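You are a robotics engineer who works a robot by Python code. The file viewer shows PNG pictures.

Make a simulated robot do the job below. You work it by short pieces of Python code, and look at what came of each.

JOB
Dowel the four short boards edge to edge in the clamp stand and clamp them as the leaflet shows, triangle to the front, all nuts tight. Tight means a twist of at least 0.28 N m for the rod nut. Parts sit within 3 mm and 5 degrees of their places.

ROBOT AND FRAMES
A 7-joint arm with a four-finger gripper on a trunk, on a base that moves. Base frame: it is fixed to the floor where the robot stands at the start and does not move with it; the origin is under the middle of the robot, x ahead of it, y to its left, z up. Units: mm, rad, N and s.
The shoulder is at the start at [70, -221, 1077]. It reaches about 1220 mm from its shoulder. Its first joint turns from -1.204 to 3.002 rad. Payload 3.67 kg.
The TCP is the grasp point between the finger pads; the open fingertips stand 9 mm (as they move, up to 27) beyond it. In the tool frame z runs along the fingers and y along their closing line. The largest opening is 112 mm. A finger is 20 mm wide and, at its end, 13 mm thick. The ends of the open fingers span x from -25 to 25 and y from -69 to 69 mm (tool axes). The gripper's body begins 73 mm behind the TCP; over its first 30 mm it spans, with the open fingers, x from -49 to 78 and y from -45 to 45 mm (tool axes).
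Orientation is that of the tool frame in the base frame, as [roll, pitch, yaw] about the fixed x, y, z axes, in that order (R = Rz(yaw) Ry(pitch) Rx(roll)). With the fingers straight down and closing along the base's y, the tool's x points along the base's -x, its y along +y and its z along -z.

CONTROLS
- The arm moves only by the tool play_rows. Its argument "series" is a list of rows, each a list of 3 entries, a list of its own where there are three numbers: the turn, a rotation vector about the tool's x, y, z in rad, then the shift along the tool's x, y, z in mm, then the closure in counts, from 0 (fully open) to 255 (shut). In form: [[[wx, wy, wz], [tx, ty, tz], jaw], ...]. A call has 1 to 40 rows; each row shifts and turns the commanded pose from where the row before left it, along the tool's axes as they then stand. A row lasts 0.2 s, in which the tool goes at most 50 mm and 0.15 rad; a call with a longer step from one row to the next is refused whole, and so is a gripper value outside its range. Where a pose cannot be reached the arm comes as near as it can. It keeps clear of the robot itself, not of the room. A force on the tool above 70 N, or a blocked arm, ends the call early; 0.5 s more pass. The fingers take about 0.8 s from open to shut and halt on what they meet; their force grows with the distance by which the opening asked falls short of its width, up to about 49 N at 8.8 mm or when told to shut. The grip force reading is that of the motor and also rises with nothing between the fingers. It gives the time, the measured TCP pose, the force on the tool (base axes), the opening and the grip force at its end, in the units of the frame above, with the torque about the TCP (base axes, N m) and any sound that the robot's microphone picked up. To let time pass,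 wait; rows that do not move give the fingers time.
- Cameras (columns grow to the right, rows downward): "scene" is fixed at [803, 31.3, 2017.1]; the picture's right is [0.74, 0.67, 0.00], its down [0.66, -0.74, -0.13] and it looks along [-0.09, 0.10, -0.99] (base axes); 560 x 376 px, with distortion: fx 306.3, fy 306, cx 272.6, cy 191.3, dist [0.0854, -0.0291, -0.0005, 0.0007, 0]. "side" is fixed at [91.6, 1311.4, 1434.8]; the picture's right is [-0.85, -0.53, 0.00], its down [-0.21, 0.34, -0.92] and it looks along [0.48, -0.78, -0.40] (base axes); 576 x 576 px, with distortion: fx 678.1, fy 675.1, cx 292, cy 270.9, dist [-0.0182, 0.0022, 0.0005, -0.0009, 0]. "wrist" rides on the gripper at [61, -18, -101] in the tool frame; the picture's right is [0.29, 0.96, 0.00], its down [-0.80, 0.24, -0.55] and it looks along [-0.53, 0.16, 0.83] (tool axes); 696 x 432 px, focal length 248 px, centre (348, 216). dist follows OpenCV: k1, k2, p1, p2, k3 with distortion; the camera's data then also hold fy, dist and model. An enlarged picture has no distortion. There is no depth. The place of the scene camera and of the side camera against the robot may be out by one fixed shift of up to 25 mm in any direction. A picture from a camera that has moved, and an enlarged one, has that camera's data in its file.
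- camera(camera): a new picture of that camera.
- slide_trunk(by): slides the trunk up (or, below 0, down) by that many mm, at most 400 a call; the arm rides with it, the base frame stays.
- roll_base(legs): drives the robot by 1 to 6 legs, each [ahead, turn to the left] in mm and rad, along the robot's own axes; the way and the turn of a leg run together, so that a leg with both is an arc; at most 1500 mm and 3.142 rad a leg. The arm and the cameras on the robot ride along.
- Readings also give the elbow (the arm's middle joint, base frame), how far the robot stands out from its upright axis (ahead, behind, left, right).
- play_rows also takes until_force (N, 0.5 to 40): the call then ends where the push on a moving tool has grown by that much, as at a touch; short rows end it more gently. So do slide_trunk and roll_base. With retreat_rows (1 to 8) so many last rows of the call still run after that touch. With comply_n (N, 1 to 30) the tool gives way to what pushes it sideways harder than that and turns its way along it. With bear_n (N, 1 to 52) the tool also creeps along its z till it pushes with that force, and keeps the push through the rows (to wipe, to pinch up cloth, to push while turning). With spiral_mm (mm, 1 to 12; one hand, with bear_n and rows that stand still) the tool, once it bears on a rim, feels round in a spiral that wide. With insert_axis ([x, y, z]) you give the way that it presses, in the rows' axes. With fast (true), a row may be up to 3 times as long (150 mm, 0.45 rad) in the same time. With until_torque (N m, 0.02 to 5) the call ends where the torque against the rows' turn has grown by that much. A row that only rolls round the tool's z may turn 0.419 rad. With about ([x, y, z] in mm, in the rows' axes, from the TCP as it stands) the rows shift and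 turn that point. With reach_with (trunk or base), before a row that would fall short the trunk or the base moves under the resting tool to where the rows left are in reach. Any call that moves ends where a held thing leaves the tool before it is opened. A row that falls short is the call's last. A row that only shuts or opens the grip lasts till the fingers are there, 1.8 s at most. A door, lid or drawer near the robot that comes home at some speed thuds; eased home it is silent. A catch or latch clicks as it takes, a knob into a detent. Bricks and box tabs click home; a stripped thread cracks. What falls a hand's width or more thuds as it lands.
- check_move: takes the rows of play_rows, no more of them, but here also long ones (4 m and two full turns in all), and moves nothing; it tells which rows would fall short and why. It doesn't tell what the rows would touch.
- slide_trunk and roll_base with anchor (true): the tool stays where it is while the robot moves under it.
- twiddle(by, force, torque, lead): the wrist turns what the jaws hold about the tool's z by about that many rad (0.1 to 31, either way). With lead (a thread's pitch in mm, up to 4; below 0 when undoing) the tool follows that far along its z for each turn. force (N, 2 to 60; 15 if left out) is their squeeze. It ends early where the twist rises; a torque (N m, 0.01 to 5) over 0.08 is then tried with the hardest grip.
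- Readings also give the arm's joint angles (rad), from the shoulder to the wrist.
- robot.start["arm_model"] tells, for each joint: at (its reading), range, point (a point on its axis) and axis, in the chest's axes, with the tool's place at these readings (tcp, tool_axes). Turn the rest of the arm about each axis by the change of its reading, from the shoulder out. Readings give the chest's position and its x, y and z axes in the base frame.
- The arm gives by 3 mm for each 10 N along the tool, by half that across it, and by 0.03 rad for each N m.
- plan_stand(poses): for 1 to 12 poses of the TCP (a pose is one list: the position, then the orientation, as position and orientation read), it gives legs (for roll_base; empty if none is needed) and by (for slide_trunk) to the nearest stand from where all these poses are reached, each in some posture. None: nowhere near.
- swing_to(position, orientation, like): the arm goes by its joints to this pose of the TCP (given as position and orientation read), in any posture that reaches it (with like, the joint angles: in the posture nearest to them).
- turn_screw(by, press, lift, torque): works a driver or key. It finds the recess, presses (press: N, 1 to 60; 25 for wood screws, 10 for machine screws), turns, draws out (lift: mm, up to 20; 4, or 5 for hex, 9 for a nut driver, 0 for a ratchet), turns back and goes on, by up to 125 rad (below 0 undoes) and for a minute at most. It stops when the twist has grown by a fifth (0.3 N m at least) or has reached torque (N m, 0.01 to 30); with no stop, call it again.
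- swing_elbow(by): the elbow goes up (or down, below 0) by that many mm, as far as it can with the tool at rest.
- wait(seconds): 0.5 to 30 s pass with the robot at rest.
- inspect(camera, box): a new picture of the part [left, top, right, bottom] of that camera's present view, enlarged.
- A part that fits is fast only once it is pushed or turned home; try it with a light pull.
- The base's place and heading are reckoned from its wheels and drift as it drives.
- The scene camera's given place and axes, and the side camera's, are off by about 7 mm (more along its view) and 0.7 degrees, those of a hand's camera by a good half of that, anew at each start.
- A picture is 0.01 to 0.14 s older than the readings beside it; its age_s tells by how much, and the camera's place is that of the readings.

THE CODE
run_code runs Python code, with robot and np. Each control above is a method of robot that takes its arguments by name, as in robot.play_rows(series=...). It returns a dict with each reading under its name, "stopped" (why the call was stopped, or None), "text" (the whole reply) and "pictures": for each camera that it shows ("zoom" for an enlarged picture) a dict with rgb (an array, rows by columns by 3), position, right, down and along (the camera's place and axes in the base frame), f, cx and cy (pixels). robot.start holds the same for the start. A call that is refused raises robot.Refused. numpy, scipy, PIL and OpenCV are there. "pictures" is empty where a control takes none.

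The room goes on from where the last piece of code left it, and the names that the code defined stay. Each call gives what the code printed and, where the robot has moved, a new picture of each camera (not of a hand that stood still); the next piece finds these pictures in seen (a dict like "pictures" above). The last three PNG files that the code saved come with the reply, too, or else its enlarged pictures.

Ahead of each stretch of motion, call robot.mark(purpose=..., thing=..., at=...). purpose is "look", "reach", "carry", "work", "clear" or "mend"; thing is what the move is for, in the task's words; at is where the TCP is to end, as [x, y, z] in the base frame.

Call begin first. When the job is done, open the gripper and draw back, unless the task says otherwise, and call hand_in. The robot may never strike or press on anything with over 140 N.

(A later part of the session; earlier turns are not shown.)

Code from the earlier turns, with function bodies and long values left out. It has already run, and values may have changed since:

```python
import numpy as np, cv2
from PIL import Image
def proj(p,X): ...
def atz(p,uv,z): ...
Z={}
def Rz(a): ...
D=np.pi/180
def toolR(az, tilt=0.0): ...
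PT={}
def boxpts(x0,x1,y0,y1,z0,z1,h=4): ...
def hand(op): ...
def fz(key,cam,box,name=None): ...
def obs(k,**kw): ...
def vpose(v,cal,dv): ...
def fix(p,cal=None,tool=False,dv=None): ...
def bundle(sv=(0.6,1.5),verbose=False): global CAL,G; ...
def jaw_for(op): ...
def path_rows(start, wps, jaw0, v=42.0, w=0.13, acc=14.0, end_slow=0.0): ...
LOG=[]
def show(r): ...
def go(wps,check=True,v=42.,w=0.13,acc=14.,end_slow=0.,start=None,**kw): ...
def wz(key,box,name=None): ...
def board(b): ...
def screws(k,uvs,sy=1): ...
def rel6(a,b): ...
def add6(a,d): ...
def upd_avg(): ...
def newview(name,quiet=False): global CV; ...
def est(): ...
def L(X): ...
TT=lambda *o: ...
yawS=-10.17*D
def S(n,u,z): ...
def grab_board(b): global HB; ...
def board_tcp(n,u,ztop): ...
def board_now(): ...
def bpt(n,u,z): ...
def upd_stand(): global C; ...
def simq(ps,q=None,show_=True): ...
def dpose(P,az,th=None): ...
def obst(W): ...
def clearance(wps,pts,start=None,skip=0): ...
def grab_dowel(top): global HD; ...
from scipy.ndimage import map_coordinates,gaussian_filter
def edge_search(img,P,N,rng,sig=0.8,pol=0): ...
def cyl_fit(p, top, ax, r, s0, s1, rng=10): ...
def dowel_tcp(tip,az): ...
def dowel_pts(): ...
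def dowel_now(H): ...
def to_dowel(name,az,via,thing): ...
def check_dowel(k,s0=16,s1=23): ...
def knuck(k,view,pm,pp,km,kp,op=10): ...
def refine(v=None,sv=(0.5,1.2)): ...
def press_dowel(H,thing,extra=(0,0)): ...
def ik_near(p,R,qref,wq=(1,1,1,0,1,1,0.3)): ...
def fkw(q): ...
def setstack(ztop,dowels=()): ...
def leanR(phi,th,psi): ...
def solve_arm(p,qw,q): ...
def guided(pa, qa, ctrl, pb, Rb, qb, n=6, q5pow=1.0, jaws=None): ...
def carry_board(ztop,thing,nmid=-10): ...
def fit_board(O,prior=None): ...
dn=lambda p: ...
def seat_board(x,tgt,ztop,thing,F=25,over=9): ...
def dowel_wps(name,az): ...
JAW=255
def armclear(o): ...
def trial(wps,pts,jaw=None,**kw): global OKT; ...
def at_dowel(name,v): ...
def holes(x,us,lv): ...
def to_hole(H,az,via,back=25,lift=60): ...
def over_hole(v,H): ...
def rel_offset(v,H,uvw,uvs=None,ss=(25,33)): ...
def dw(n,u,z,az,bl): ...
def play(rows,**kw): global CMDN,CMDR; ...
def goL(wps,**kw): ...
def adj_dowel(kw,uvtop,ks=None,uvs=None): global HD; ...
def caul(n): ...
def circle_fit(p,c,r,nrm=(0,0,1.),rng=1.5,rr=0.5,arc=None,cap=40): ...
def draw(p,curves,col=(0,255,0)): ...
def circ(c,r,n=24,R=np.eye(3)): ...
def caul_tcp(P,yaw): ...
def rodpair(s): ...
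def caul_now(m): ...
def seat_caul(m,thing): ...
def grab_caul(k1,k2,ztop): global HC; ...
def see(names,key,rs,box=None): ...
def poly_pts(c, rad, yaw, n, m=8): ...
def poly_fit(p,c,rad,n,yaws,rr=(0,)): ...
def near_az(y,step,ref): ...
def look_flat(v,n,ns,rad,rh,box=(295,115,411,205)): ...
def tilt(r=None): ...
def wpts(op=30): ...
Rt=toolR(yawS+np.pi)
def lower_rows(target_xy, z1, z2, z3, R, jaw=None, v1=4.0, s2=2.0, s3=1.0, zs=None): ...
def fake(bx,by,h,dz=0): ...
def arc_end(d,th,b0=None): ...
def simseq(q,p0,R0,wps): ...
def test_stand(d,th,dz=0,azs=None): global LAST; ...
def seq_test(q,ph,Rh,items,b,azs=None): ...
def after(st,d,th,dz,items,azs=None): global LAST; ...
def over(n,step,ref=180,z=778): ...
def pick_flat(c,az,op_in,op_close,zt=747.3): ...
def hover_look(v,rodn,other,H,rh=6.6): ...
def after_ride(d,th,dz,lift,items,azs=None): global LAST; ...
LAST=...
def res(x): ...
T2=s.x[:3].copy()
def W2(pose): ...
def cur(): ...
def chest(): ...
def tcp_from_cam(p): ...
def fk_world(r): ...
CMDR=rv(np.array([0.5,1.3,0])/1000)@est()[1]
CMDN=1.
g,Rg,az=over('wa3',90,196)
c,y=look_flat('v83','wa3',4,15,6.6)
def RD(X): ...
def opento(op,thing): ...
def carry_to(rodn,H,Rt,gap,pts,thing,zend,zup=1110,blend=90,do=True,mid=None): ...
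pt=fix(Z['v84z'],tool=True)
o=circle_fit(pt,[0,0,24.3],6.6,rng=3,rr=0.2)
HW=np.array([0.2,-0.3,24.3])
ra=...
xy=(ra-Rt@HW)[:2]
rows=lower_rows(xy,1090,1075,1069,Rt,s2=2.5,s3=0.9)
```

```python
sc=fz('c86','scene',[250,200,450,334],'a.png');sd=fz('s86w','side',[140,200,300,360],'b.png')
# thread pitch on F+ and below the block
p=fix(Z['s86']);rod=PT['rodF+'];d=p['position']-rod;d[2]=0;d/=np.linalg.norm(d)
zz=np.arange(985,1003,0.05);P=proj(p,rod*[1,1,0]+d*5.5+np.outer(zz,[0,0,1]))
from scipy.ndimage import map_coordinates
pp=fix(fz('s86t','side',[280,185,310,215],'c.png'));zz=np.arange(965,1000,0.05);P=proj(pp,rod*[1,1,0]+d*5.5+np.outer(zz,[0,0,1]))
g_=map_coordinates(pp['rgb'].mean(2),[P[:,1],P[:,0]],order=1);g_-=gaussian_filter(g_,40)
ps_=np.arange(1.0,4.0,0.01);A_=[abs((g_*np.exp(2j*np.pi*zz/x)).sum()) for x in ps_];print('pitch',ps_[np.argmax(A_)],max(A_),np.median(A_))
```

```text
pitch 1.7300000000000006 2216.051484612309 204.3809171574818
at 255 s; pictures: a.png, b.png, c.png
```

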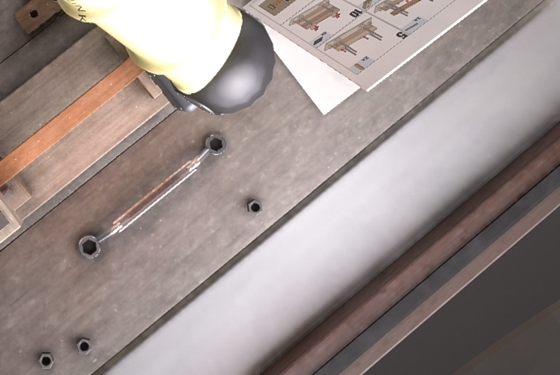

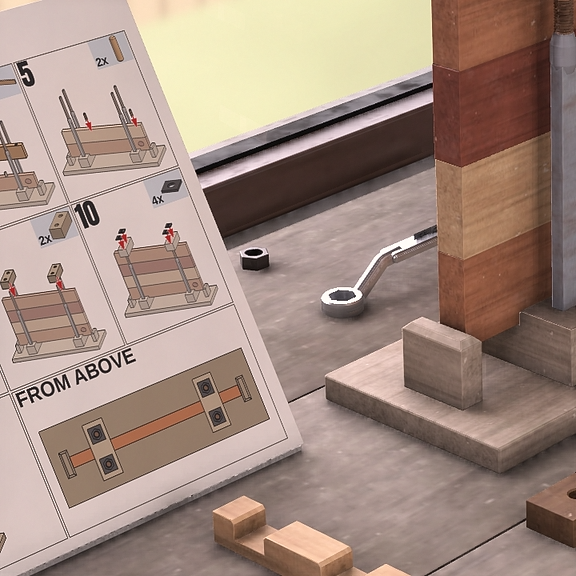

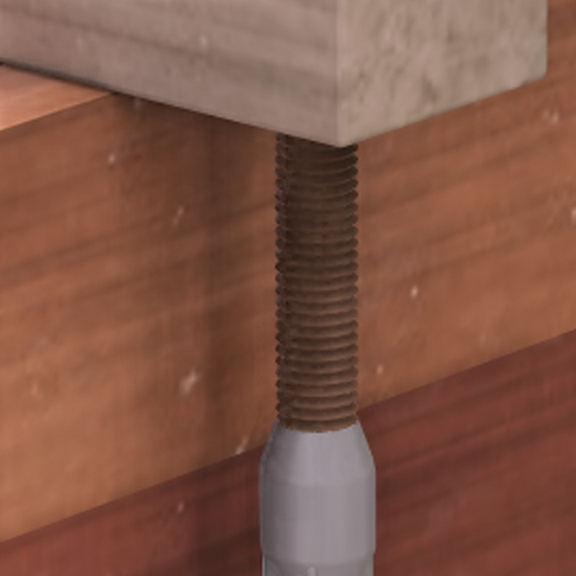

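```python
fz('s86l','side',[20,300,150,405],'a.png')
p=fix(Z['c86']);print([L(np.array(atz(p,uv,z)).reshape(3)).round() for uv,z in [((430,240),650),((430,240),720),((300,205),720)]])
tp,tR=est()
for ref in (166,226):
    g,Rg,az=over('nu0',60,ref,z=782)
    wps=[(tp+[0,0,45],tR,18,None),(np.r_[g[:2],1095],Rg,110,jaw_for(34)),(g,Rg,0,None)]
    o,cl=trial(wps,hand(38),v=42);print('final arm',armclear(simq([(np.r_[g[:2],747],Rg)]*2,o[-1,:7],False)))
```

```text
[array([481., 307., 650.]), array([455., 292., 720.]), array([304., 179., 720.])]
rows 17 ik err 0.0005 max dq 0.11 margin [0.4  0.19 2.45 0.71 2.61 1.01 2.62] arm clear 48 
 end [   1.8    -0.05   -0.11    1.02    0.17   -0.78    0.38    0.    747.18   18.21 1317.98] 
 [11, 16, 27, 33, 32, 35, 43, 48, 56, 67, 79, 91, 104, 116, 129, 137, 133, 129, 125, 122, 120, 115, 111, 109, 108, 108, 108, 107, 107, 107, 107, 107, 101, 86, 71, 56, 41, 35]
final arm 26.44764631548675
rows 19 ik err 0.0005 max dq 0.12 margin [0.4  0.19 2.45 0.71 2.61 1.01 2.52] arm clear 59 
 end [   1.8     0.07    0.12    1.02   -0.18   -0.78   -0.48    0.    760.06  -34.9  1317.75] 
 [11, 16, 28, 33, 32, 31, 32, 36, 42, 45, 49, 55, 62, 70, 78, 87, 96, 105, 114, 124, 133, 129, 124, 120, 117, 115, 114, 111, 108, 108, 106, 101, 97, 96, 96, 96, 96, 96, 86, 71, 56, 41, 35]
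final arm 41.4887423892407
at 255 s; pictures: a.png
```

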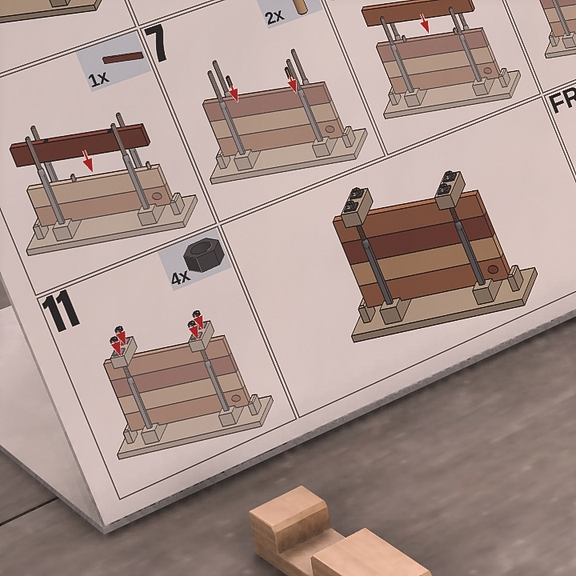

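```python
opento(38,'washer')
robot.mark(purpose='reach',thing='nut',at=RD([g[0],g[1],750.]))
r=goL(wps,v=42);tilt();c,y=look_flat('v87','nu0',6,9.5,6.2);fz('s87','side',[250,140,310,200],'b.png')
print(armclear(np.array([LAST['joint angles']])))
```

```text
t 255.2 pos [876.7, 130.5, 1071.8] ori [3.141, -0.003, 2.969] F [0.02, -0.2, 0.55] M [-0.02, -0.02, -0.05] op 37.5 0.1 q [2.525, -0.213, 0.0, 1.81, 0.262, -0.724, 0.353] stop: None
  > joints allow a turn about the tool's z of: [0.175, -4.363]
  meas-cmd mrad [-0.24  3.47 -1.37]
t 259.5 pos [1106.9, 86.6, 782.0] ori [3.138, 0.001, -2.321] F [0.4, 0.1, -0.2] M [0.03, -0.01, 0.04] op 34.5 0.2 q [1.799, 0.063, 0.099, 1.025, -0.154, -0.784, -0.496] stop: None
  > joints allow a turn about the tool's z of: [4.014, -2.793]
  meas-cmd mrad [ 3.2   1.9  -0.51]
  rows 19 err [ 0.   -0.24 -0.  ] [ 3.2   1.92 -0.52]
chest [132.8, 67.5, 1236.1] roll,pitch,yaw mrad [ 0.28  0.22 -3.05] elbow [761.4, -25.3, 1320.3] out [1006.0, 280.0, 300.0, 314.0]
v87 cam-tcp [ 0.9  -0.9   0.49 -0.68  0.5   0.73] fk-tcp [ 1.77 -0.71  0.81  0.04  2.36 -1.3 ] 
  est [1106.52   77.07  781.57] [ 179.78    0.   -133.52]
nu0 seen - known [ 0.27 -0.09  0.  ] hole r 6.32 yaw 46.5 apothem 9.5 scores 5.8 4.5
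58.78983169947048
at 259 s; pictures: scene, wrist, side, a.png, b.png
```

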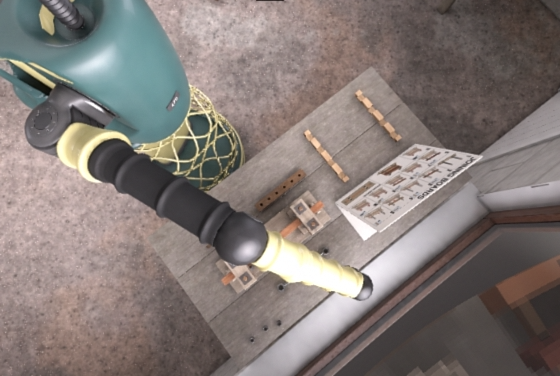

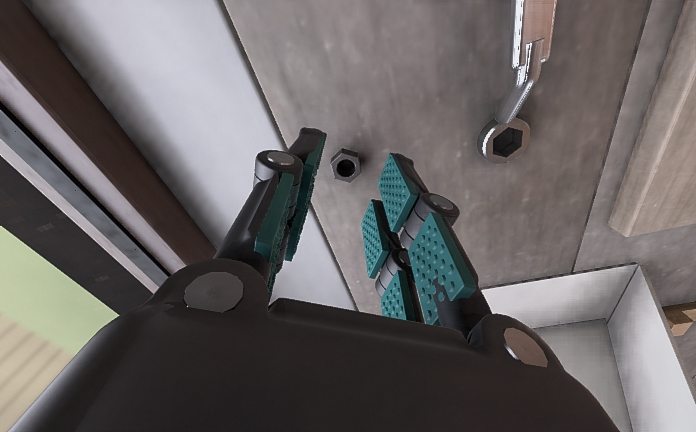

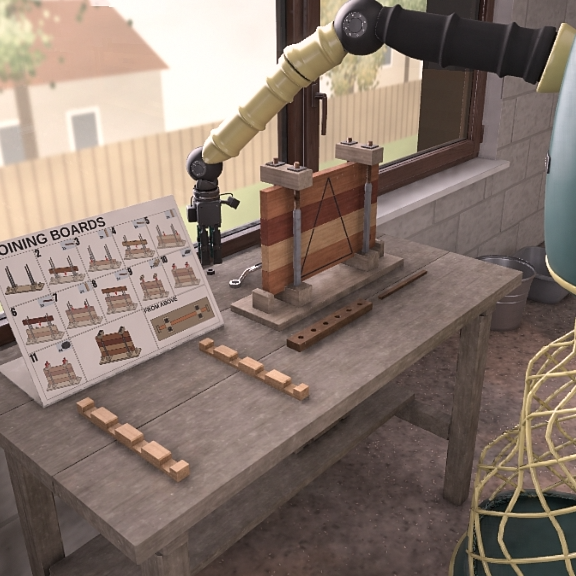

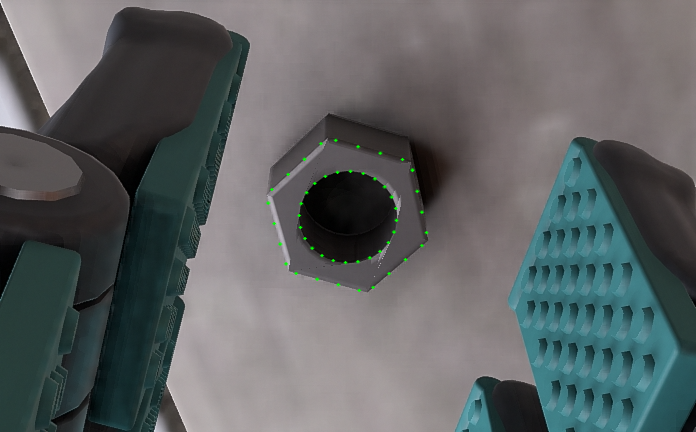

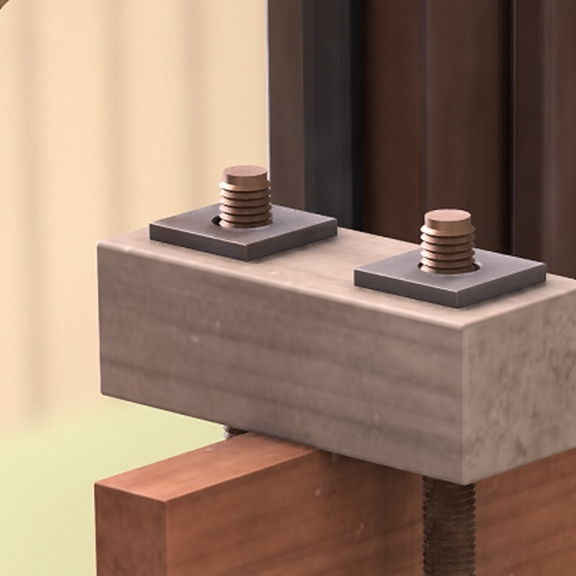

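```python
def pick_nut(c,az,z=749.6,op_close=11):
    Rw=toolR(az)
    rows,ps=path_rows(est(),[(np.r_[c[:2],764.],Rw,8,jaw_for(33)),(np.r_[c[:2],z],Rw,0,jaw_for(31))],JAW,v=5,acc=3,w=0.05)
    r=play(rows,until_force=3)
    if r['stopped']: return r
    return play([[[0,0,0],[0,0,0],jaw_for(op_close)]]*2)
def nut_in_hand(v,z=20.):
    newview(v);pt=fix(wz(v+'z',[288,150,404,222]),tool=True)
    o=circle_fit(pt,[0,0,z],6.3,rng=2.5,rr=0.2);s2,y,ra=poly_fit(pt,o[0],9.5,6,np.arange(-30,30,1)*D,np.arange(-.4,.41,.1));print('nut in tool',o,'yaw',y/D,ra)
    Image.fromarray(draw(pt,[circ(o[0],o[1]),poly_pts(o[0],ra,y,6,4)[0]])).save('a.png');return o[0],y
r=pick_nut(c,226.5*D);HN,yn=nut_in_hand('v88');fz('s88','side',[190,240,230,280],'b.png')
```

```text
t 261.5 pos [1106.8, 85.7, 751.5] ori [-3.139, 0.0, -2.322] F [-0.2, -0.5, 0.6] M [0.0, 0.0, -0.03] op 31.5 0.1 q [1.745, 0.056, 0.096, 0.981, -0.155, -0.773, -0.492] stop: None
  > joints allow a turn about the tool's z of: [4.014, -2.793]
  meas-cmd mrad [ 0.22  0.45 -1.73]
t 262.3 pos [1107.0, 85.6, 751.5] ori [-3.139, 0.0, -2.322] F [-0.01, 0.1, 0.36] M [-0.02, 0.0, 0.01] op 16.1 22.7 q [1.745, 0.056, 0.096, 0.979, -0.155, -0.773, -0.492] stop: None
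  > joints allow a turn about the tool's z of: [4.014, -2.793]
  meas-cmd mrad [ 0.19  0.38 -1.44]
v88 cam-tcp [-1.41  1.93  1.92  1.59  2.33 -0.46] fk-tcp [-0.73 -0.24  1.34  0.3   2.43 -0.35] 
  est [1106.93   77.99  750.41] [-179.82   -0.09 -133.57]
nut in tool (array([ 0.44, -0.34, 20.  ]), np.float64(6.267244320867966), np.float64(3.83834177318442)) yaw 0.0 9.4
at 262 s; pictures: scene, wrist, side, a.png, b.png
```

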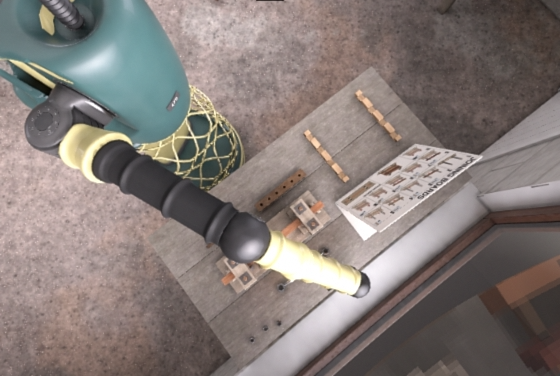

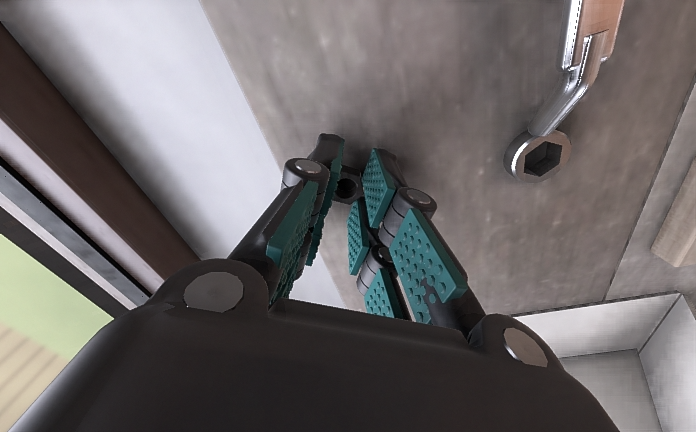

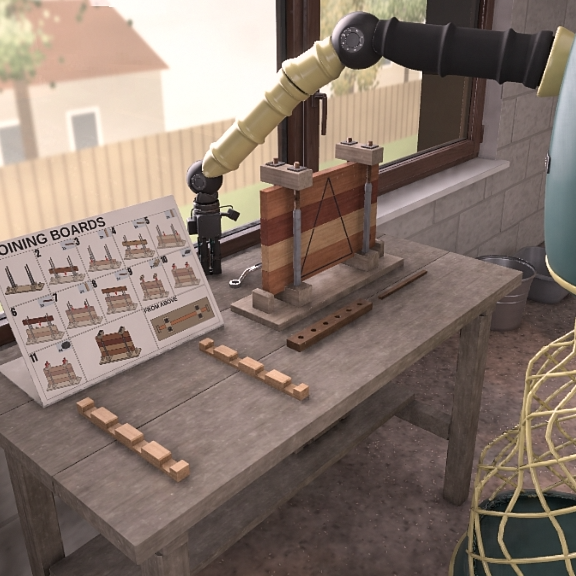

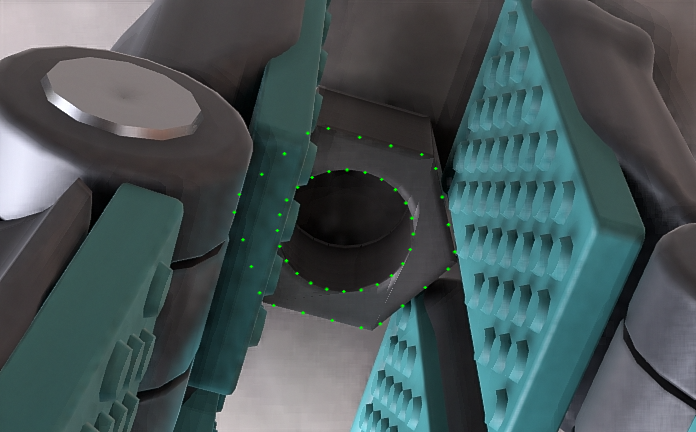

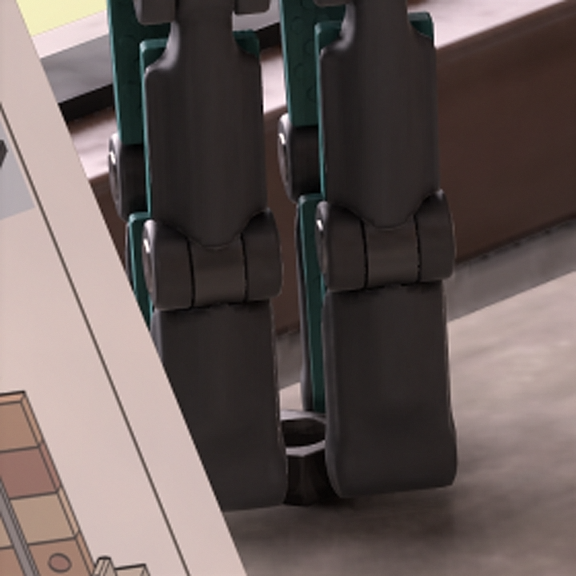

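```python
HB=np.array([0,0,30.3]);Rn=toolR(226.5*D)
def npts(): return np.vstack([hand(16),boxpts(-10,10,-11,11,20,30.5)])
if carry_to('rodR+',HB,Rn,14,npts(),'nut',1085.,blend=110,zup=1115):
    newview('v89');tp,tR=est();a=wz('v89z',[280,110,460,222]);p=fix(a)
    o3=circle_fit(p,PT['rodF+'],5.0,rng=3,rr=0.2);print('F+',o3[0]-PT['rodF+'],o3[1:])
    Image.fromarray(draw(p,[circ(o3[0],o3[1]),circ(PT['rodR+'],5,12)])).save('a.png')
    fz('s89','side',[250,130,310,190],'b.png');print(proj(fix(Z['v89']),PT['rodF+']))
```

```text
rows 18 ik err 0.0007 max dq 0.11 margin [0.39 0.38 2.4  0.71 2.71 0.99 2.51] arm clear 46 
 end [   2.56   -0.03    0.16    1.81   -0.1    -0.75   -0.35    0.    557.16  -33.21 1649.31] 
 [9, 24, 38, 53, 68, 83, 96, 96, 96, 96, 97, 98, 101, 106, 113, 115, 117, 120, 122, 124, 127, 132, 137, 143, 141, 131, 120, 109, 97, 86, 76, 67, 59, 50, 45, 42, 40, 34, 21, 14]
t 266.4 pos [874.5, 132.0, 1103.0] ori [-3.141, 0.0, -2.322] F [0.7, 0.3, 0.5] M [0.0, -0.02, 0.03] op 16.1 23.0 q [2.555, -0.03, 0.162, 1.803, -0.101, -0.759, -0.34] stop: None
  > joints allow a turn about the tool's z of: [1.047, -3.316]
  meas-cmd mrad [-0.4  -0.45 -1.5 ]
  rows 18 err [-1.27  2.32  0.14] [-0.41 -0.43 -1.52]
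chest [132.7, 67.5, 1236.1] roll,pitch,yaw mrad [ 0.22  0.12 -3.15] elbow [556.5, -24.0, 1648.4] out [800.0, 280.0, 300.0, 300.0]
v89 cam-tcp [ 0.52 -1.13 -0.73  2.13  3.61 -0.28] fk-tcp [-0.24 -2.13 -0.42  3.1   3.77 -0.42] 
  est [ 875.52  124.88 1103.38] [-179.87   -0.14 -133.57]
F+ [ 0.22 -0.19  0.  ] (np.float64(4.960011409902786), np.float64(3.760584217500246))
[[440.36 143.36]]
at 266 s; pictures: scene, wrist, side, a.png, b.png
```

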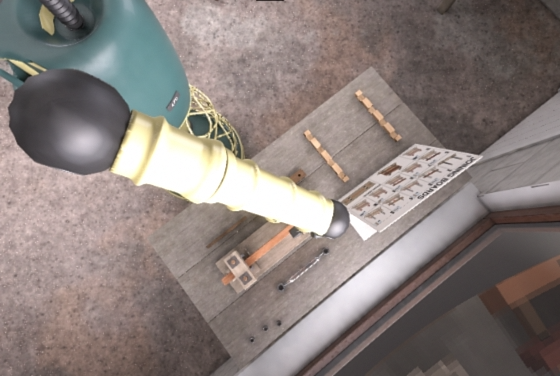

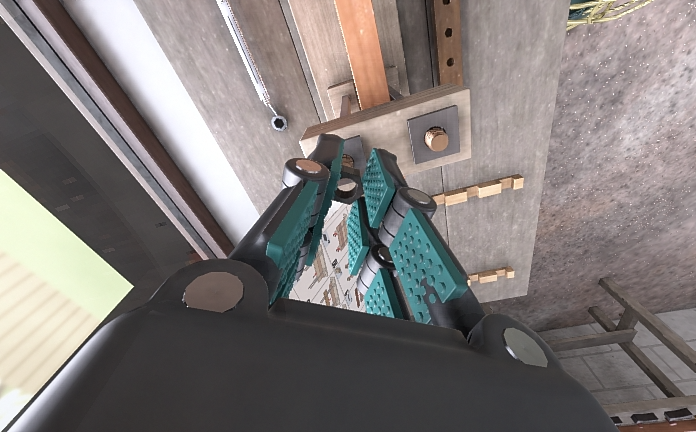

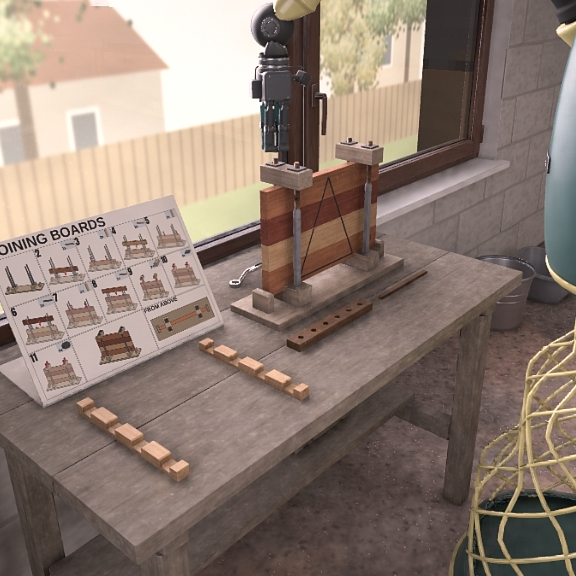

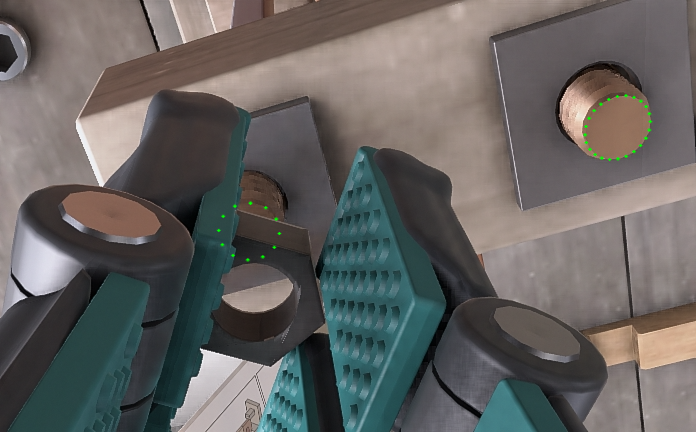

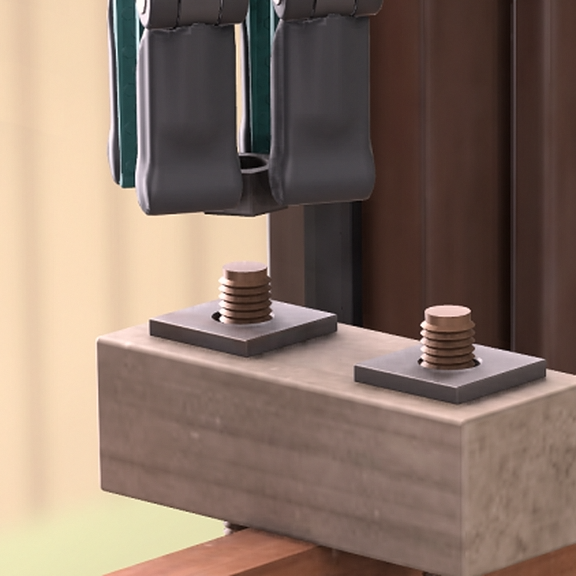

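```python
xy=(PT['rodR+']+(o3[0]-PT['rodF+']))[:2]
rows=lower_rows(xy,1093,1090,1082.5,Rn,v1=3,s2=1.0,s3=0.75);print(len(rows))
r=play(rows,until_force=4);newview('v90');tp,tR=est();a=wz('v90z',[280,110,480,234]);p=fix(a)
o3=circle_fit(p,PT['rodF+'],5.0,rng=3,rr=0.2);print('F+',o3[0]-PT['rodF+'],o3[1:],'rod in tool',tR.T@(PT['rodR+']+o3[0]-PT['rodF+']-tp))
wz('v90y',[300,150,400,212],'a.png');fz('s90','side',[255,145,295,185],'b.png')
```

```text
18
t 269.6 pos [876.0, 130.8, 1085.2] ori [-3.141, 0.0, -2.322] F [-0.9, 1.8, 1.4] M [0.01, -0.03, -0.02] op 16.1 22.7 q [2.532, -0.03, 0.159, 1.81, -0.105, -0.73, -0.34] stop: stopped in row 14: the force on the tool changed by as much as was asked; the commanded pose now lies on the row's line, as far along as the tool got
  > joints allow a turn about the tool's z of: [1.047, -3.316]
  > stopped in row 14: the force on the tool changed by as much as was asked; the commanded pose now lies on the row's line, as far along as the tool got
  meas-cmd mrad [-3.72 -0.37 -2.53]
v90 cam-tcp [ 1.47 -1.58 -0.6   2.15  2.36 -0.49] fk-tcp [ 0.94 -0.98 -0.37  1.79  4.04 -1.57] 
  est [ 876.34  123.31 1085.52] [-179.89   -0.12 -133.55]
F+ [ 0.72 -0.37  0.  ] (np.float64(4.9108067453511675), np.float64(3.706303798020768)) rod in tool [-0.14 -0.47 26.96]
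at 270 s; pictures: scene, wrist, side, a.png, b.png
```

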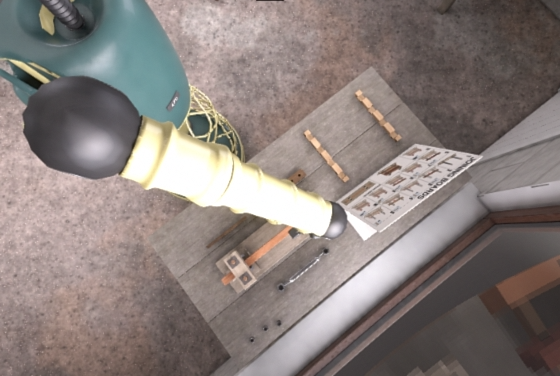

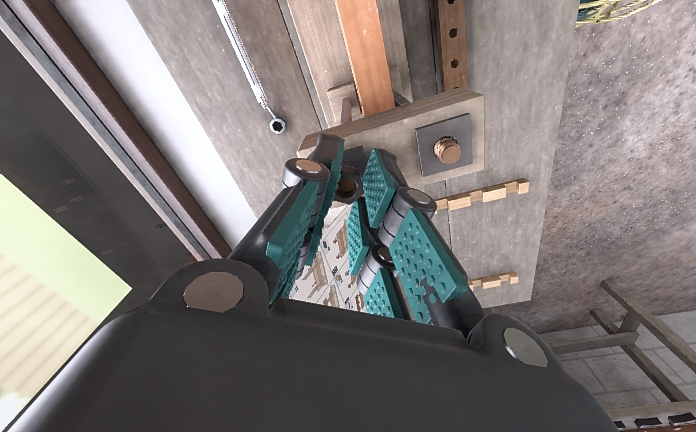

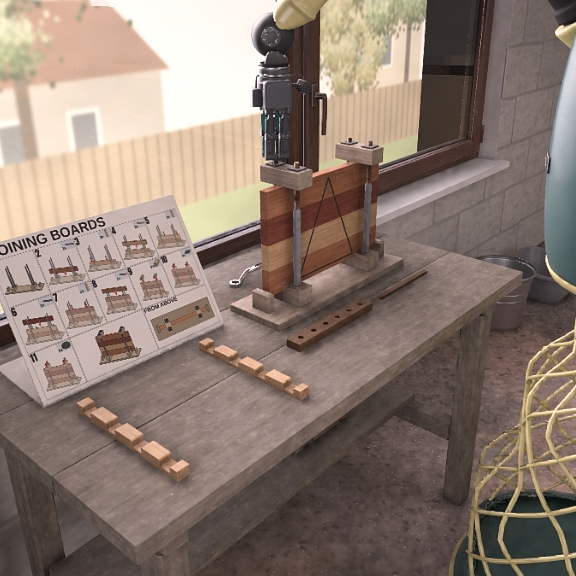

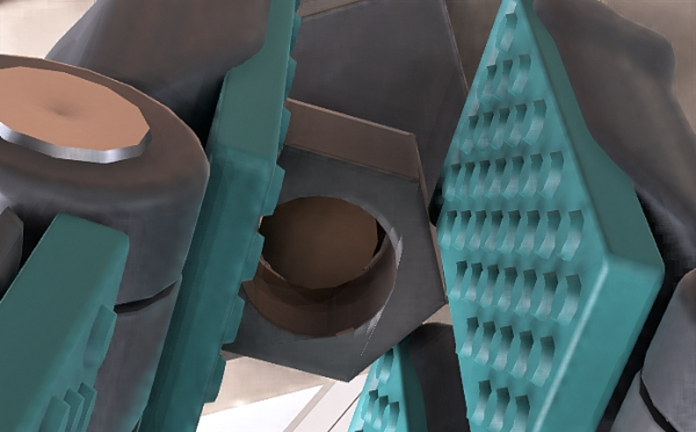

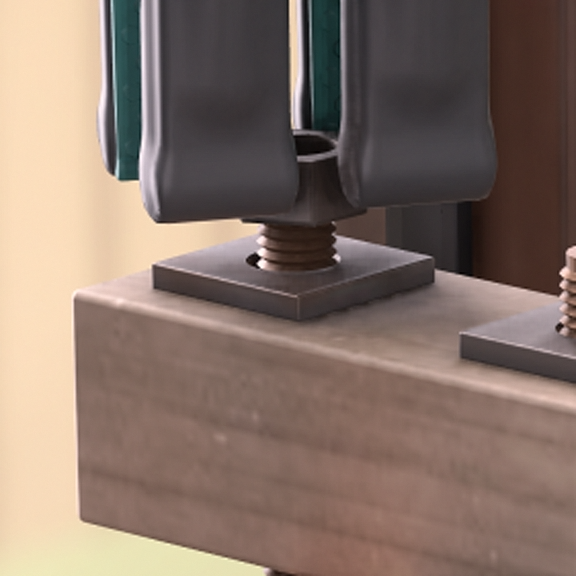

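```python
def tw(**kw):
    global LAST,JAW,CMDR,CMDN
    r=robot.twiddle(**kw);LAST=r;show(r);JAW=jaw_for(r['opening']);CMDR=cur()[1];CMDN=1.;LOG.append(('twiddle',kw,r['text'])) if isinstance(LOG,list) else None;return r
tp=cur()[0];robot.mark(purpose='work',thing='nut',at=RD(tp-[0,0,8]))
r=tw(by=12.5,lead=1.75,force=15);newview('v91');wz('v91y',[300,150,400,212],'a.png');fz('s91','side',[255,145,295,185],'b.png')
```

```text
t 311.1 pos [876.4, 130.2, 1084.0] ori [3.132, 0.003, -2.273] F [-0.26, -0.25, -0.26] M [0.02, -0.01, 0.03] op 24.8 0.0 q [2.531, -0.028, 0.157, 1.81, -0.086, -0.724, -0.405] stop: None
  > fingers rolled: 12.497
  > strokes: 5
v91 cam-tcp [-1.15  0.51  0.24 -0.12 -1.66 -0.26] fk-tcp [ 0.34  0.89 -0.39  1.21 -2.85 -0.48] 
  est [ 876.5   124.39 1084.05] [ 179.47    0.26 -130.77]
at 311 s; pictures: scene, wrist, side, a.png, b.png
```

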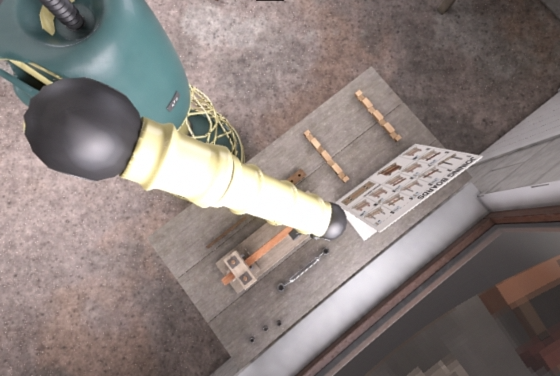

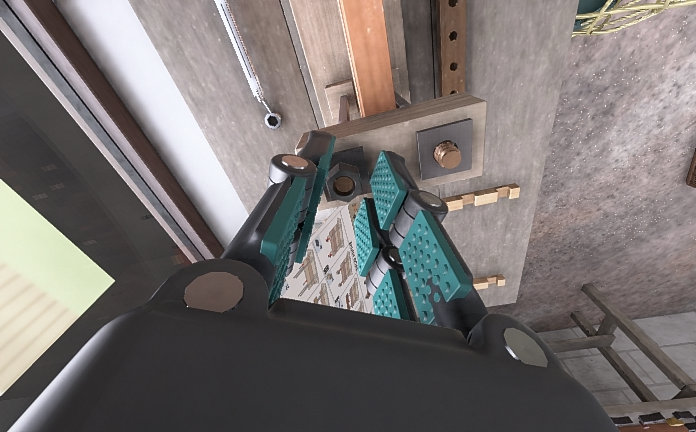

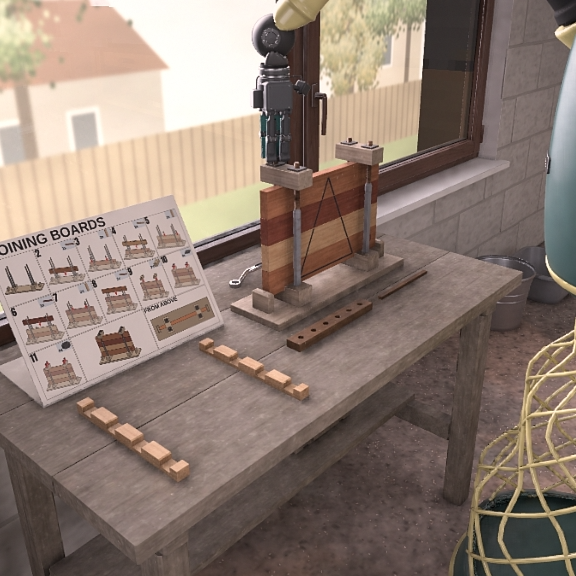

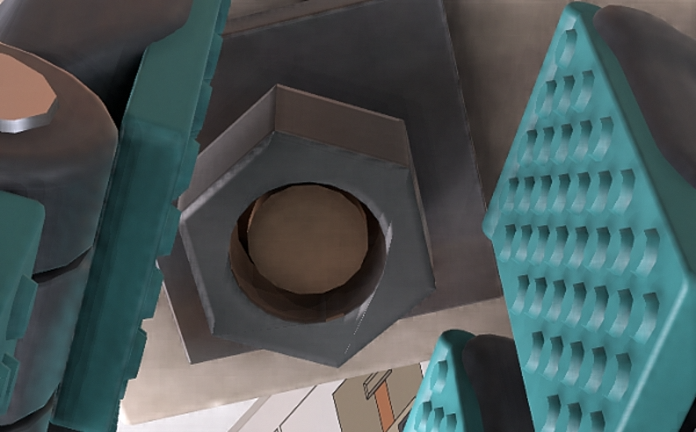

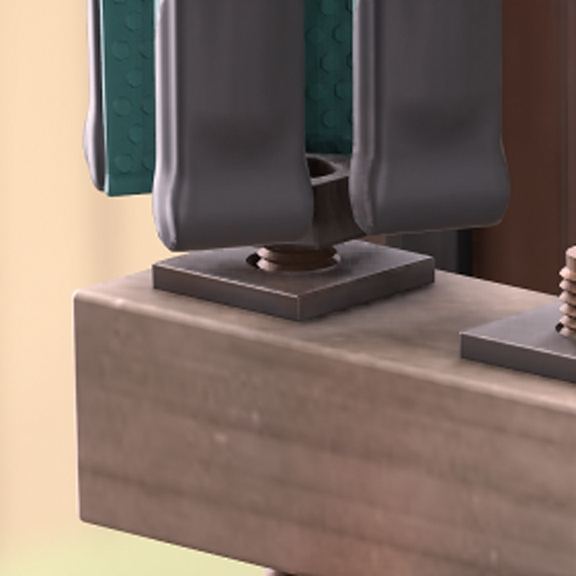

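```python
def nut_state(v,rodn,other,skey):
    tp,tR=est();uv=proj(fix(Z[v]),PT[other])[0];b=fix(wz(v+'o',[uv[0]-58,max(0,uv[1]-36),uv[0]+58,max(0,uv[1]-36)+72]))
    o3=circle_fit(b,PT[other],5.0,rng=3,rr=0.2);print('other',o3[0]-PT[other],np.round(o3[1:],2))
    p=fix(Z[v+'y']);o=circle_fit(p,PT[rodn],5.0,rng=2,rr=0.1);print('rod',o[0]-PT[rodn],np.round(o[1:],2),'in tool',tR.T@(o[0]-tp))
    best=max((poly_fit(p,o[0]+[0,0,dz],9.45,6,np.arange(0,60,1.5)*D)+(dz,) for dz in np.arange(-3,8,0.25)));print('nut top above rod top',best[3],'yaw',best[1]/D,'score',best[0],'nut top in tool z',(tR.T@(o[0]+[0,0,best[3]]-tp))[2])
    Image.fromarray(draw(p,[circ(o[0],o[1]),poly_pts(o[0]+[0,0,best[3]],9.45,best[1],6,4)[0]])).save('a.png');return o[0],best
o,best=nut_state('v91','rodR+','rodF+','s91')
ps_=fix(Z['s91']);rod=PT['rodR+'];
def hexpts(c,y,ra=9.5): return poly_pts(c,ra,y,6,4)[0]
Image.fromarray(draw(ps_,[poly_pts(rod*[1,1,0]+[0.7,0,1047.2],15,yawS,4,5)[0],hexpts(rod+[0,0,best[3]],best[1]),hexpts(rod+[0,0,best[3]-10],best[1])])).save('b.png')
```

```text
other [0.93 0.42 0.  ] [4.95 3.69]
rod [1.1 0.5 0. ] [4.97 4.33] in tool [ 0.07 -1.07 25.49]
nut top above rod top 2.75 yaw 48.0 score 3.3073792847203562 nut top in tool z 22.735328124536363
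at 311 s; pictures: a.png, b.png
```

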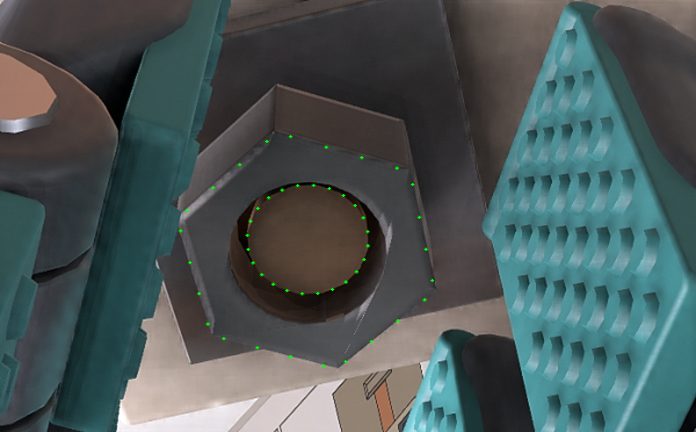

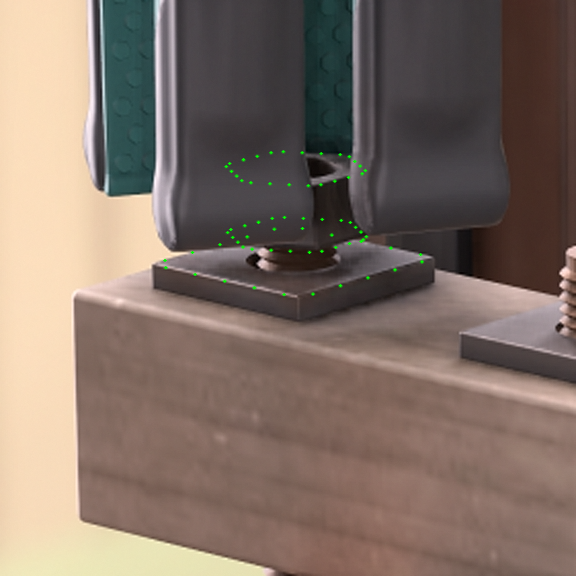

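```python
tp,tR=est();az_now=np.arctan2(tR[1,0],tR[0,0])
r=go([(np.r_[o[0],o[1],tp[2]-2.5],toolR(az_now),0,None)],start=est(),v=2,acc=2,w=0.02,check=False)
r=tw(by=17.5,lead=1.75,force=15,torque=0.42);newview('v92');wz('v92y',[300,150,400,212]);fz('s92','side',[255,145,295,185],'b.png')
o,best=nut_state('v92','rodR+','rodF+','s92');fz('s92w','side',[250,140,320,210],'c.png')
```

```text
t 312.1 pos [876.2, 129.8, 1081.1] ori [3.141, -0.005, -2.272] F [0.5, -0.3, 0.5] M [0.03, 0.01, 0.01] op 24.8 0.1 q [2.525, -0.037, 0.152, 1.806, -0.087, -0.73, -0.401] stop: None
  > joints allow a turn about the tool's z of: [1.047, -3.316]
  meas-cmd mrad [-2.49  2.45  1.  ]
  rows 3 err [-0.69 -0.4  -0.45] [-3.4   3.71  0.77]
t 372.2 pos [876.2, 129.8, 1076.6] ori [3.123, -0.001, -0.953] F [0.28, -0.18, -0.45] M [-0.01, 0.0, 0.0] op 24.8 0.1 q [2.45, 0.202, 0.38, 1.799, -0.55, -0.826, -1.351] stop: None
  > fingers rolled: 17.506
  > strokes: 7
v92 cam-tcp [-1.43 -0.98  0.27 -1.06 -0.03  1.36] fk-tcp [-1.2  -0.23 -0.69 -0.91  0.31 -0.43] 
  est [ 876.3   124.43 1076.73] [178.9   -0.06 -55.17]
other [-2.49 -2.01  0.  ] [4.9  2.61]
rod [0.4  0.35 0.  ] [4.95 3.58] in tool [ 0.65 -0.08 18.17]
nut top above rod top -2.25 yaw 4.5 score 3.219653002899921 nut top in tool z 20.424530802952418
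at 372 s; pictures: scene, wrist, side, b.png, a.png, c.png
```

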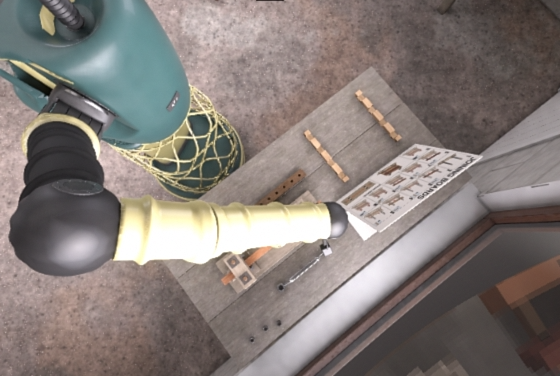

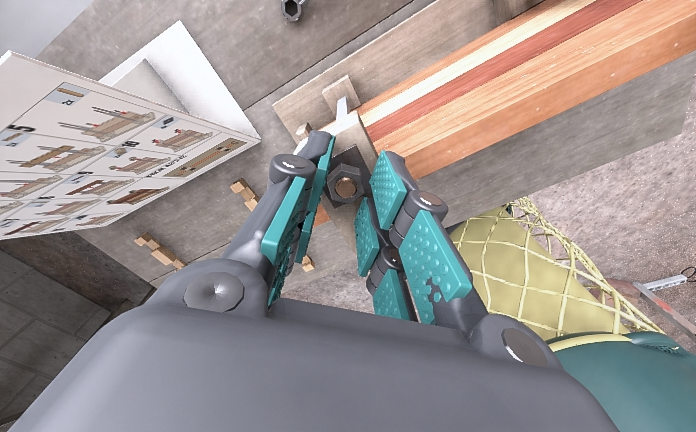

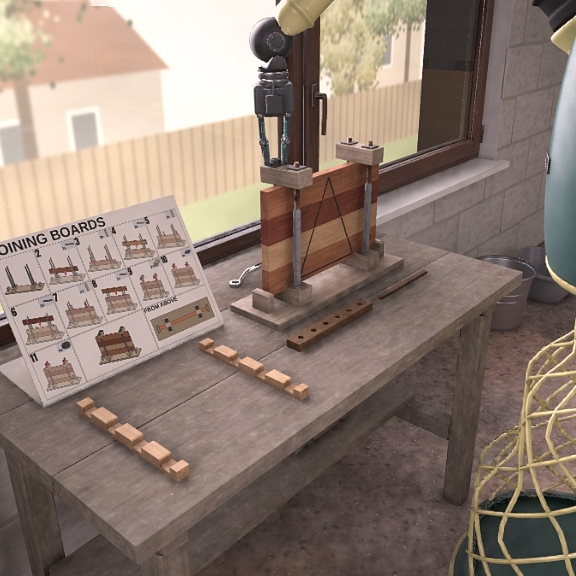

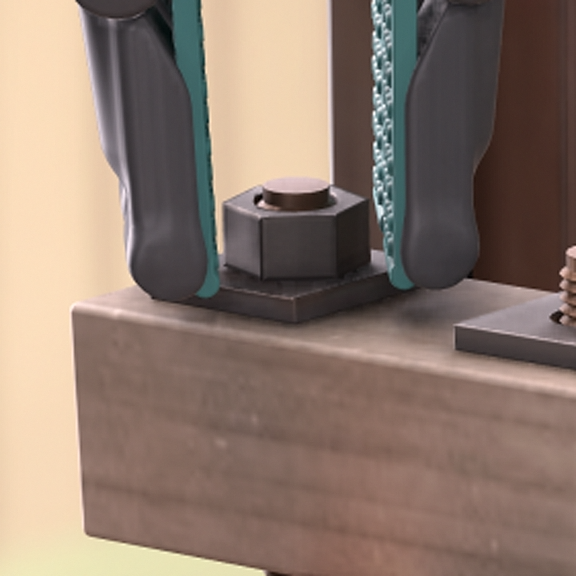

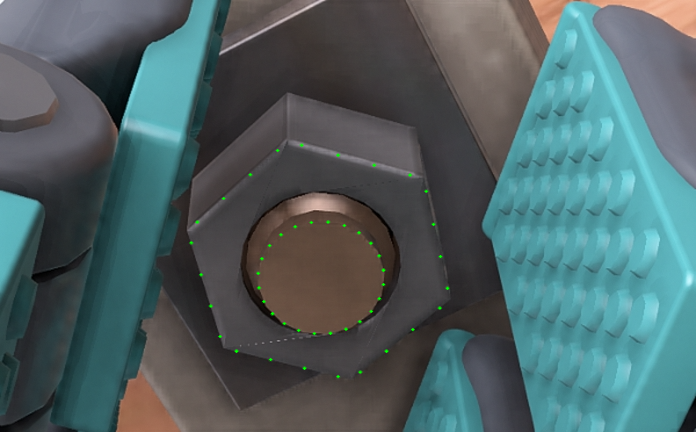

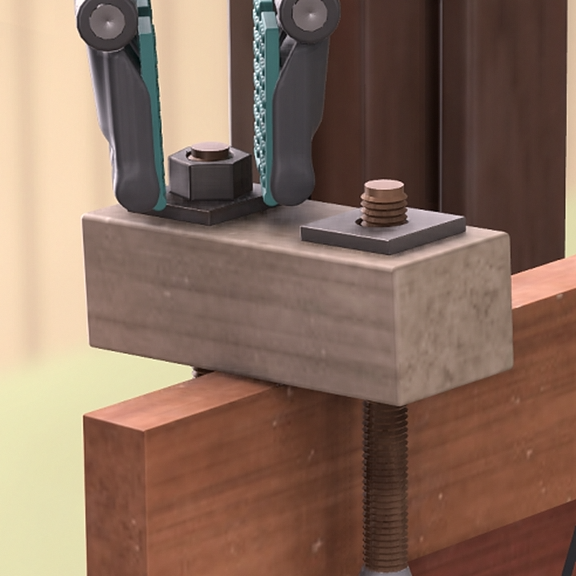

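```python
a=fz('s92a','side',[250,140,310,200]);b=Z['s87']
def flow(a,b,pts,h=22):
    A=cv2.cvtColor(a['rgb'],cv2.COLOR_RGB2GRAY);B=cv2.cvtColor(b['rgb'],cv2.COLOR_RGB2GRAY)
    P=np.array(pts,np.float32).reshape(-1,1,2);Q,st,er=cv2.calcOpticalFlowPyrLK(A,B,P,None,winSize=(2*h+1,2*h+1),maxLevel=2);return (Q-P).reshape(-1,2)
pts=[(101,392),(464,482),(464,325),(457,300),(356,278),(545,272),(447,218),(96,485),(248,252)]
print(np.c_[pts,flow(b,a,pts)].round(1))
p=fix(b);print('px/mm',proj(p,S(0,152,1007))-proj(p,S(0,152,1008)))
for uv,z in [((101,392),1008),((464,482),1008)]: print(L(np.array(atz(p,uv,z)).reshape(3)))
Image.fromarray(np.hstack([b['rgb'],a['rgb']])).save('a.png')
print(robot.check_move(series=[[[0,0,-1.9],[0,0,-0.5],JAW]])['text'])
```

```text
[[101.  392.    3.2   9. ]
 [464.  482.    0.6 -11.3]
 [464.  325.   -6.  -11.2]
 [457.  300.   -6.1 -10.5]
 [356.  278.  -20.5  -9.5]
 [545.  272.   -3.8 -10.7]
 [447.  218.   -1.1  -0.1]
 [ 96.  485.    2.6   1. ]
 [248.  252.  -10.9   6. ]]
px/mm [[0.06 4.38]]
[  55.88  151.63 1008.  ]
[ -52.22  151.06 1008.  ]
every row is in reach
at 372 s; pictures: scene, wrist, side, a.png
```

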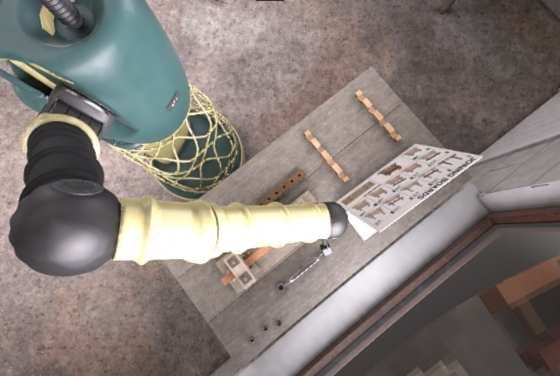

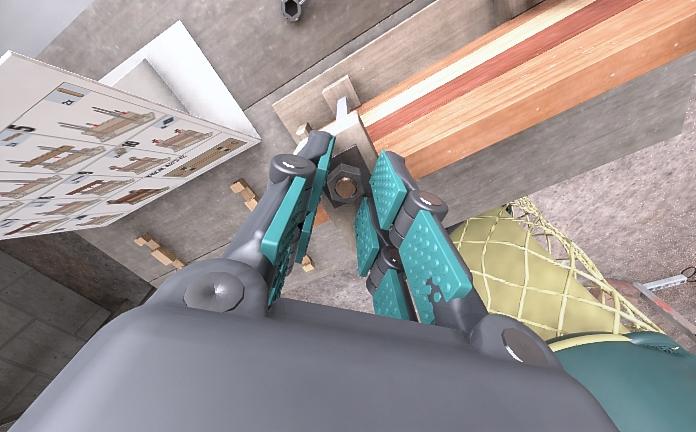

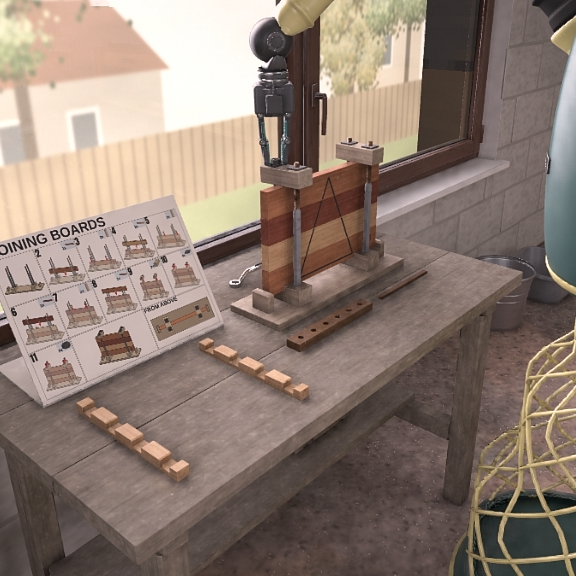

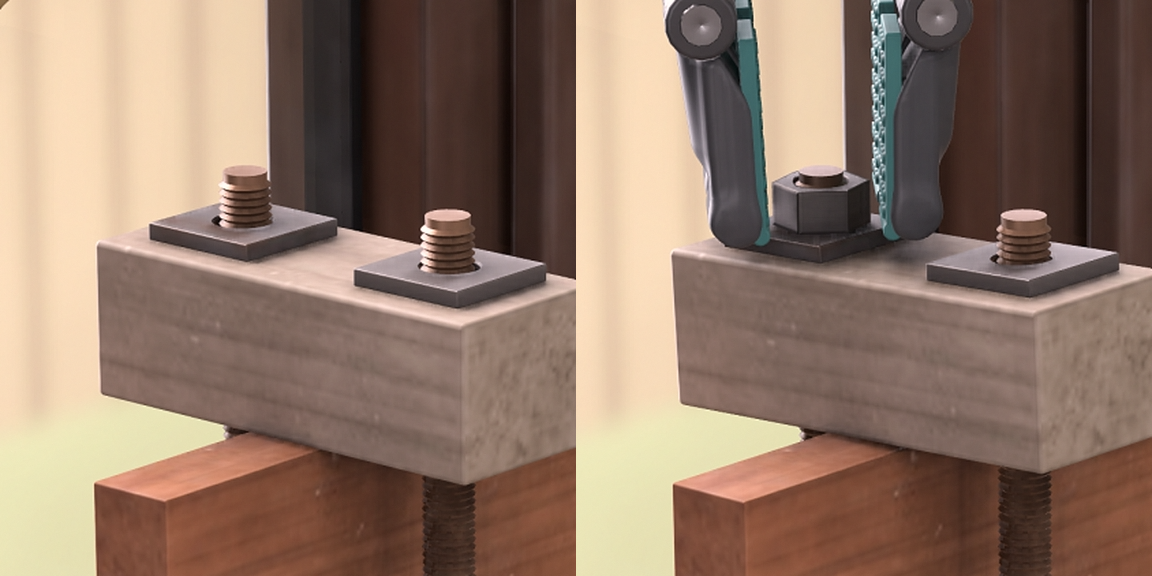

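```python
robot.mark(purpose='mend',thing='nut',at=RD(cur()[0]))
j=jaw_for(12.5)
r=play([[[0,0,0],[0,0,0],j]]+[[[0,0,-a_],[0,0,-a_*0.28],j] for a_ in (0.2,0.35,0.35,0.25,0.1)])
def blk(key,ref='s87',box=[250,140,310,200],pts=[(101,392),(464,482),(96,485),(447,218)],name=None):
    a=fz(key,'side',box,name);f=flow(Z[ref],a,pts,h=14);print('flow',f.round(1).tolist(),'tilt deg (rear down +)',round((f[0,1]-f[1,1])/4.4/108/D,2));return a
newview('v93');blk('s93',name='a.png')
```

```text
t 374.0 pos [876.7, 129.5, 1077.6] ori [3.132, 0.018, 0.3] F [-0.2, -2.1, 1.6] M [-0.09, -0.06, -0.01] op 16.0 13.3 q [2.34, 0.4, 0.609, 1.799, -0.871, -0.984, -2.368] stop: None
  > joints allow a turn about the tool's z of: [3.491, -0.698]
  meas-cmd mrad [-2.86 -0.15  3.12]
v93 cam-tcp [ 0.7  -1.56 -0.2   1.92 -0.31  2.46] fk-tcp [-0.03 -0.32 -0.38  1.78  1.55  3.27] 
  est [ 877.    123.84 1077.78] [179.52   1.01  16.53]
flow [[2.5, 6.599999904632568], [0.6000000238418579, -8.699999809265137], [1.399999976158142, 0.30000001192092896], [-1.7000000476837158, 0.0]] tilt deg (rear down +) 1.85
at 374 s; pictures: scene, wrist, side, a.png
```

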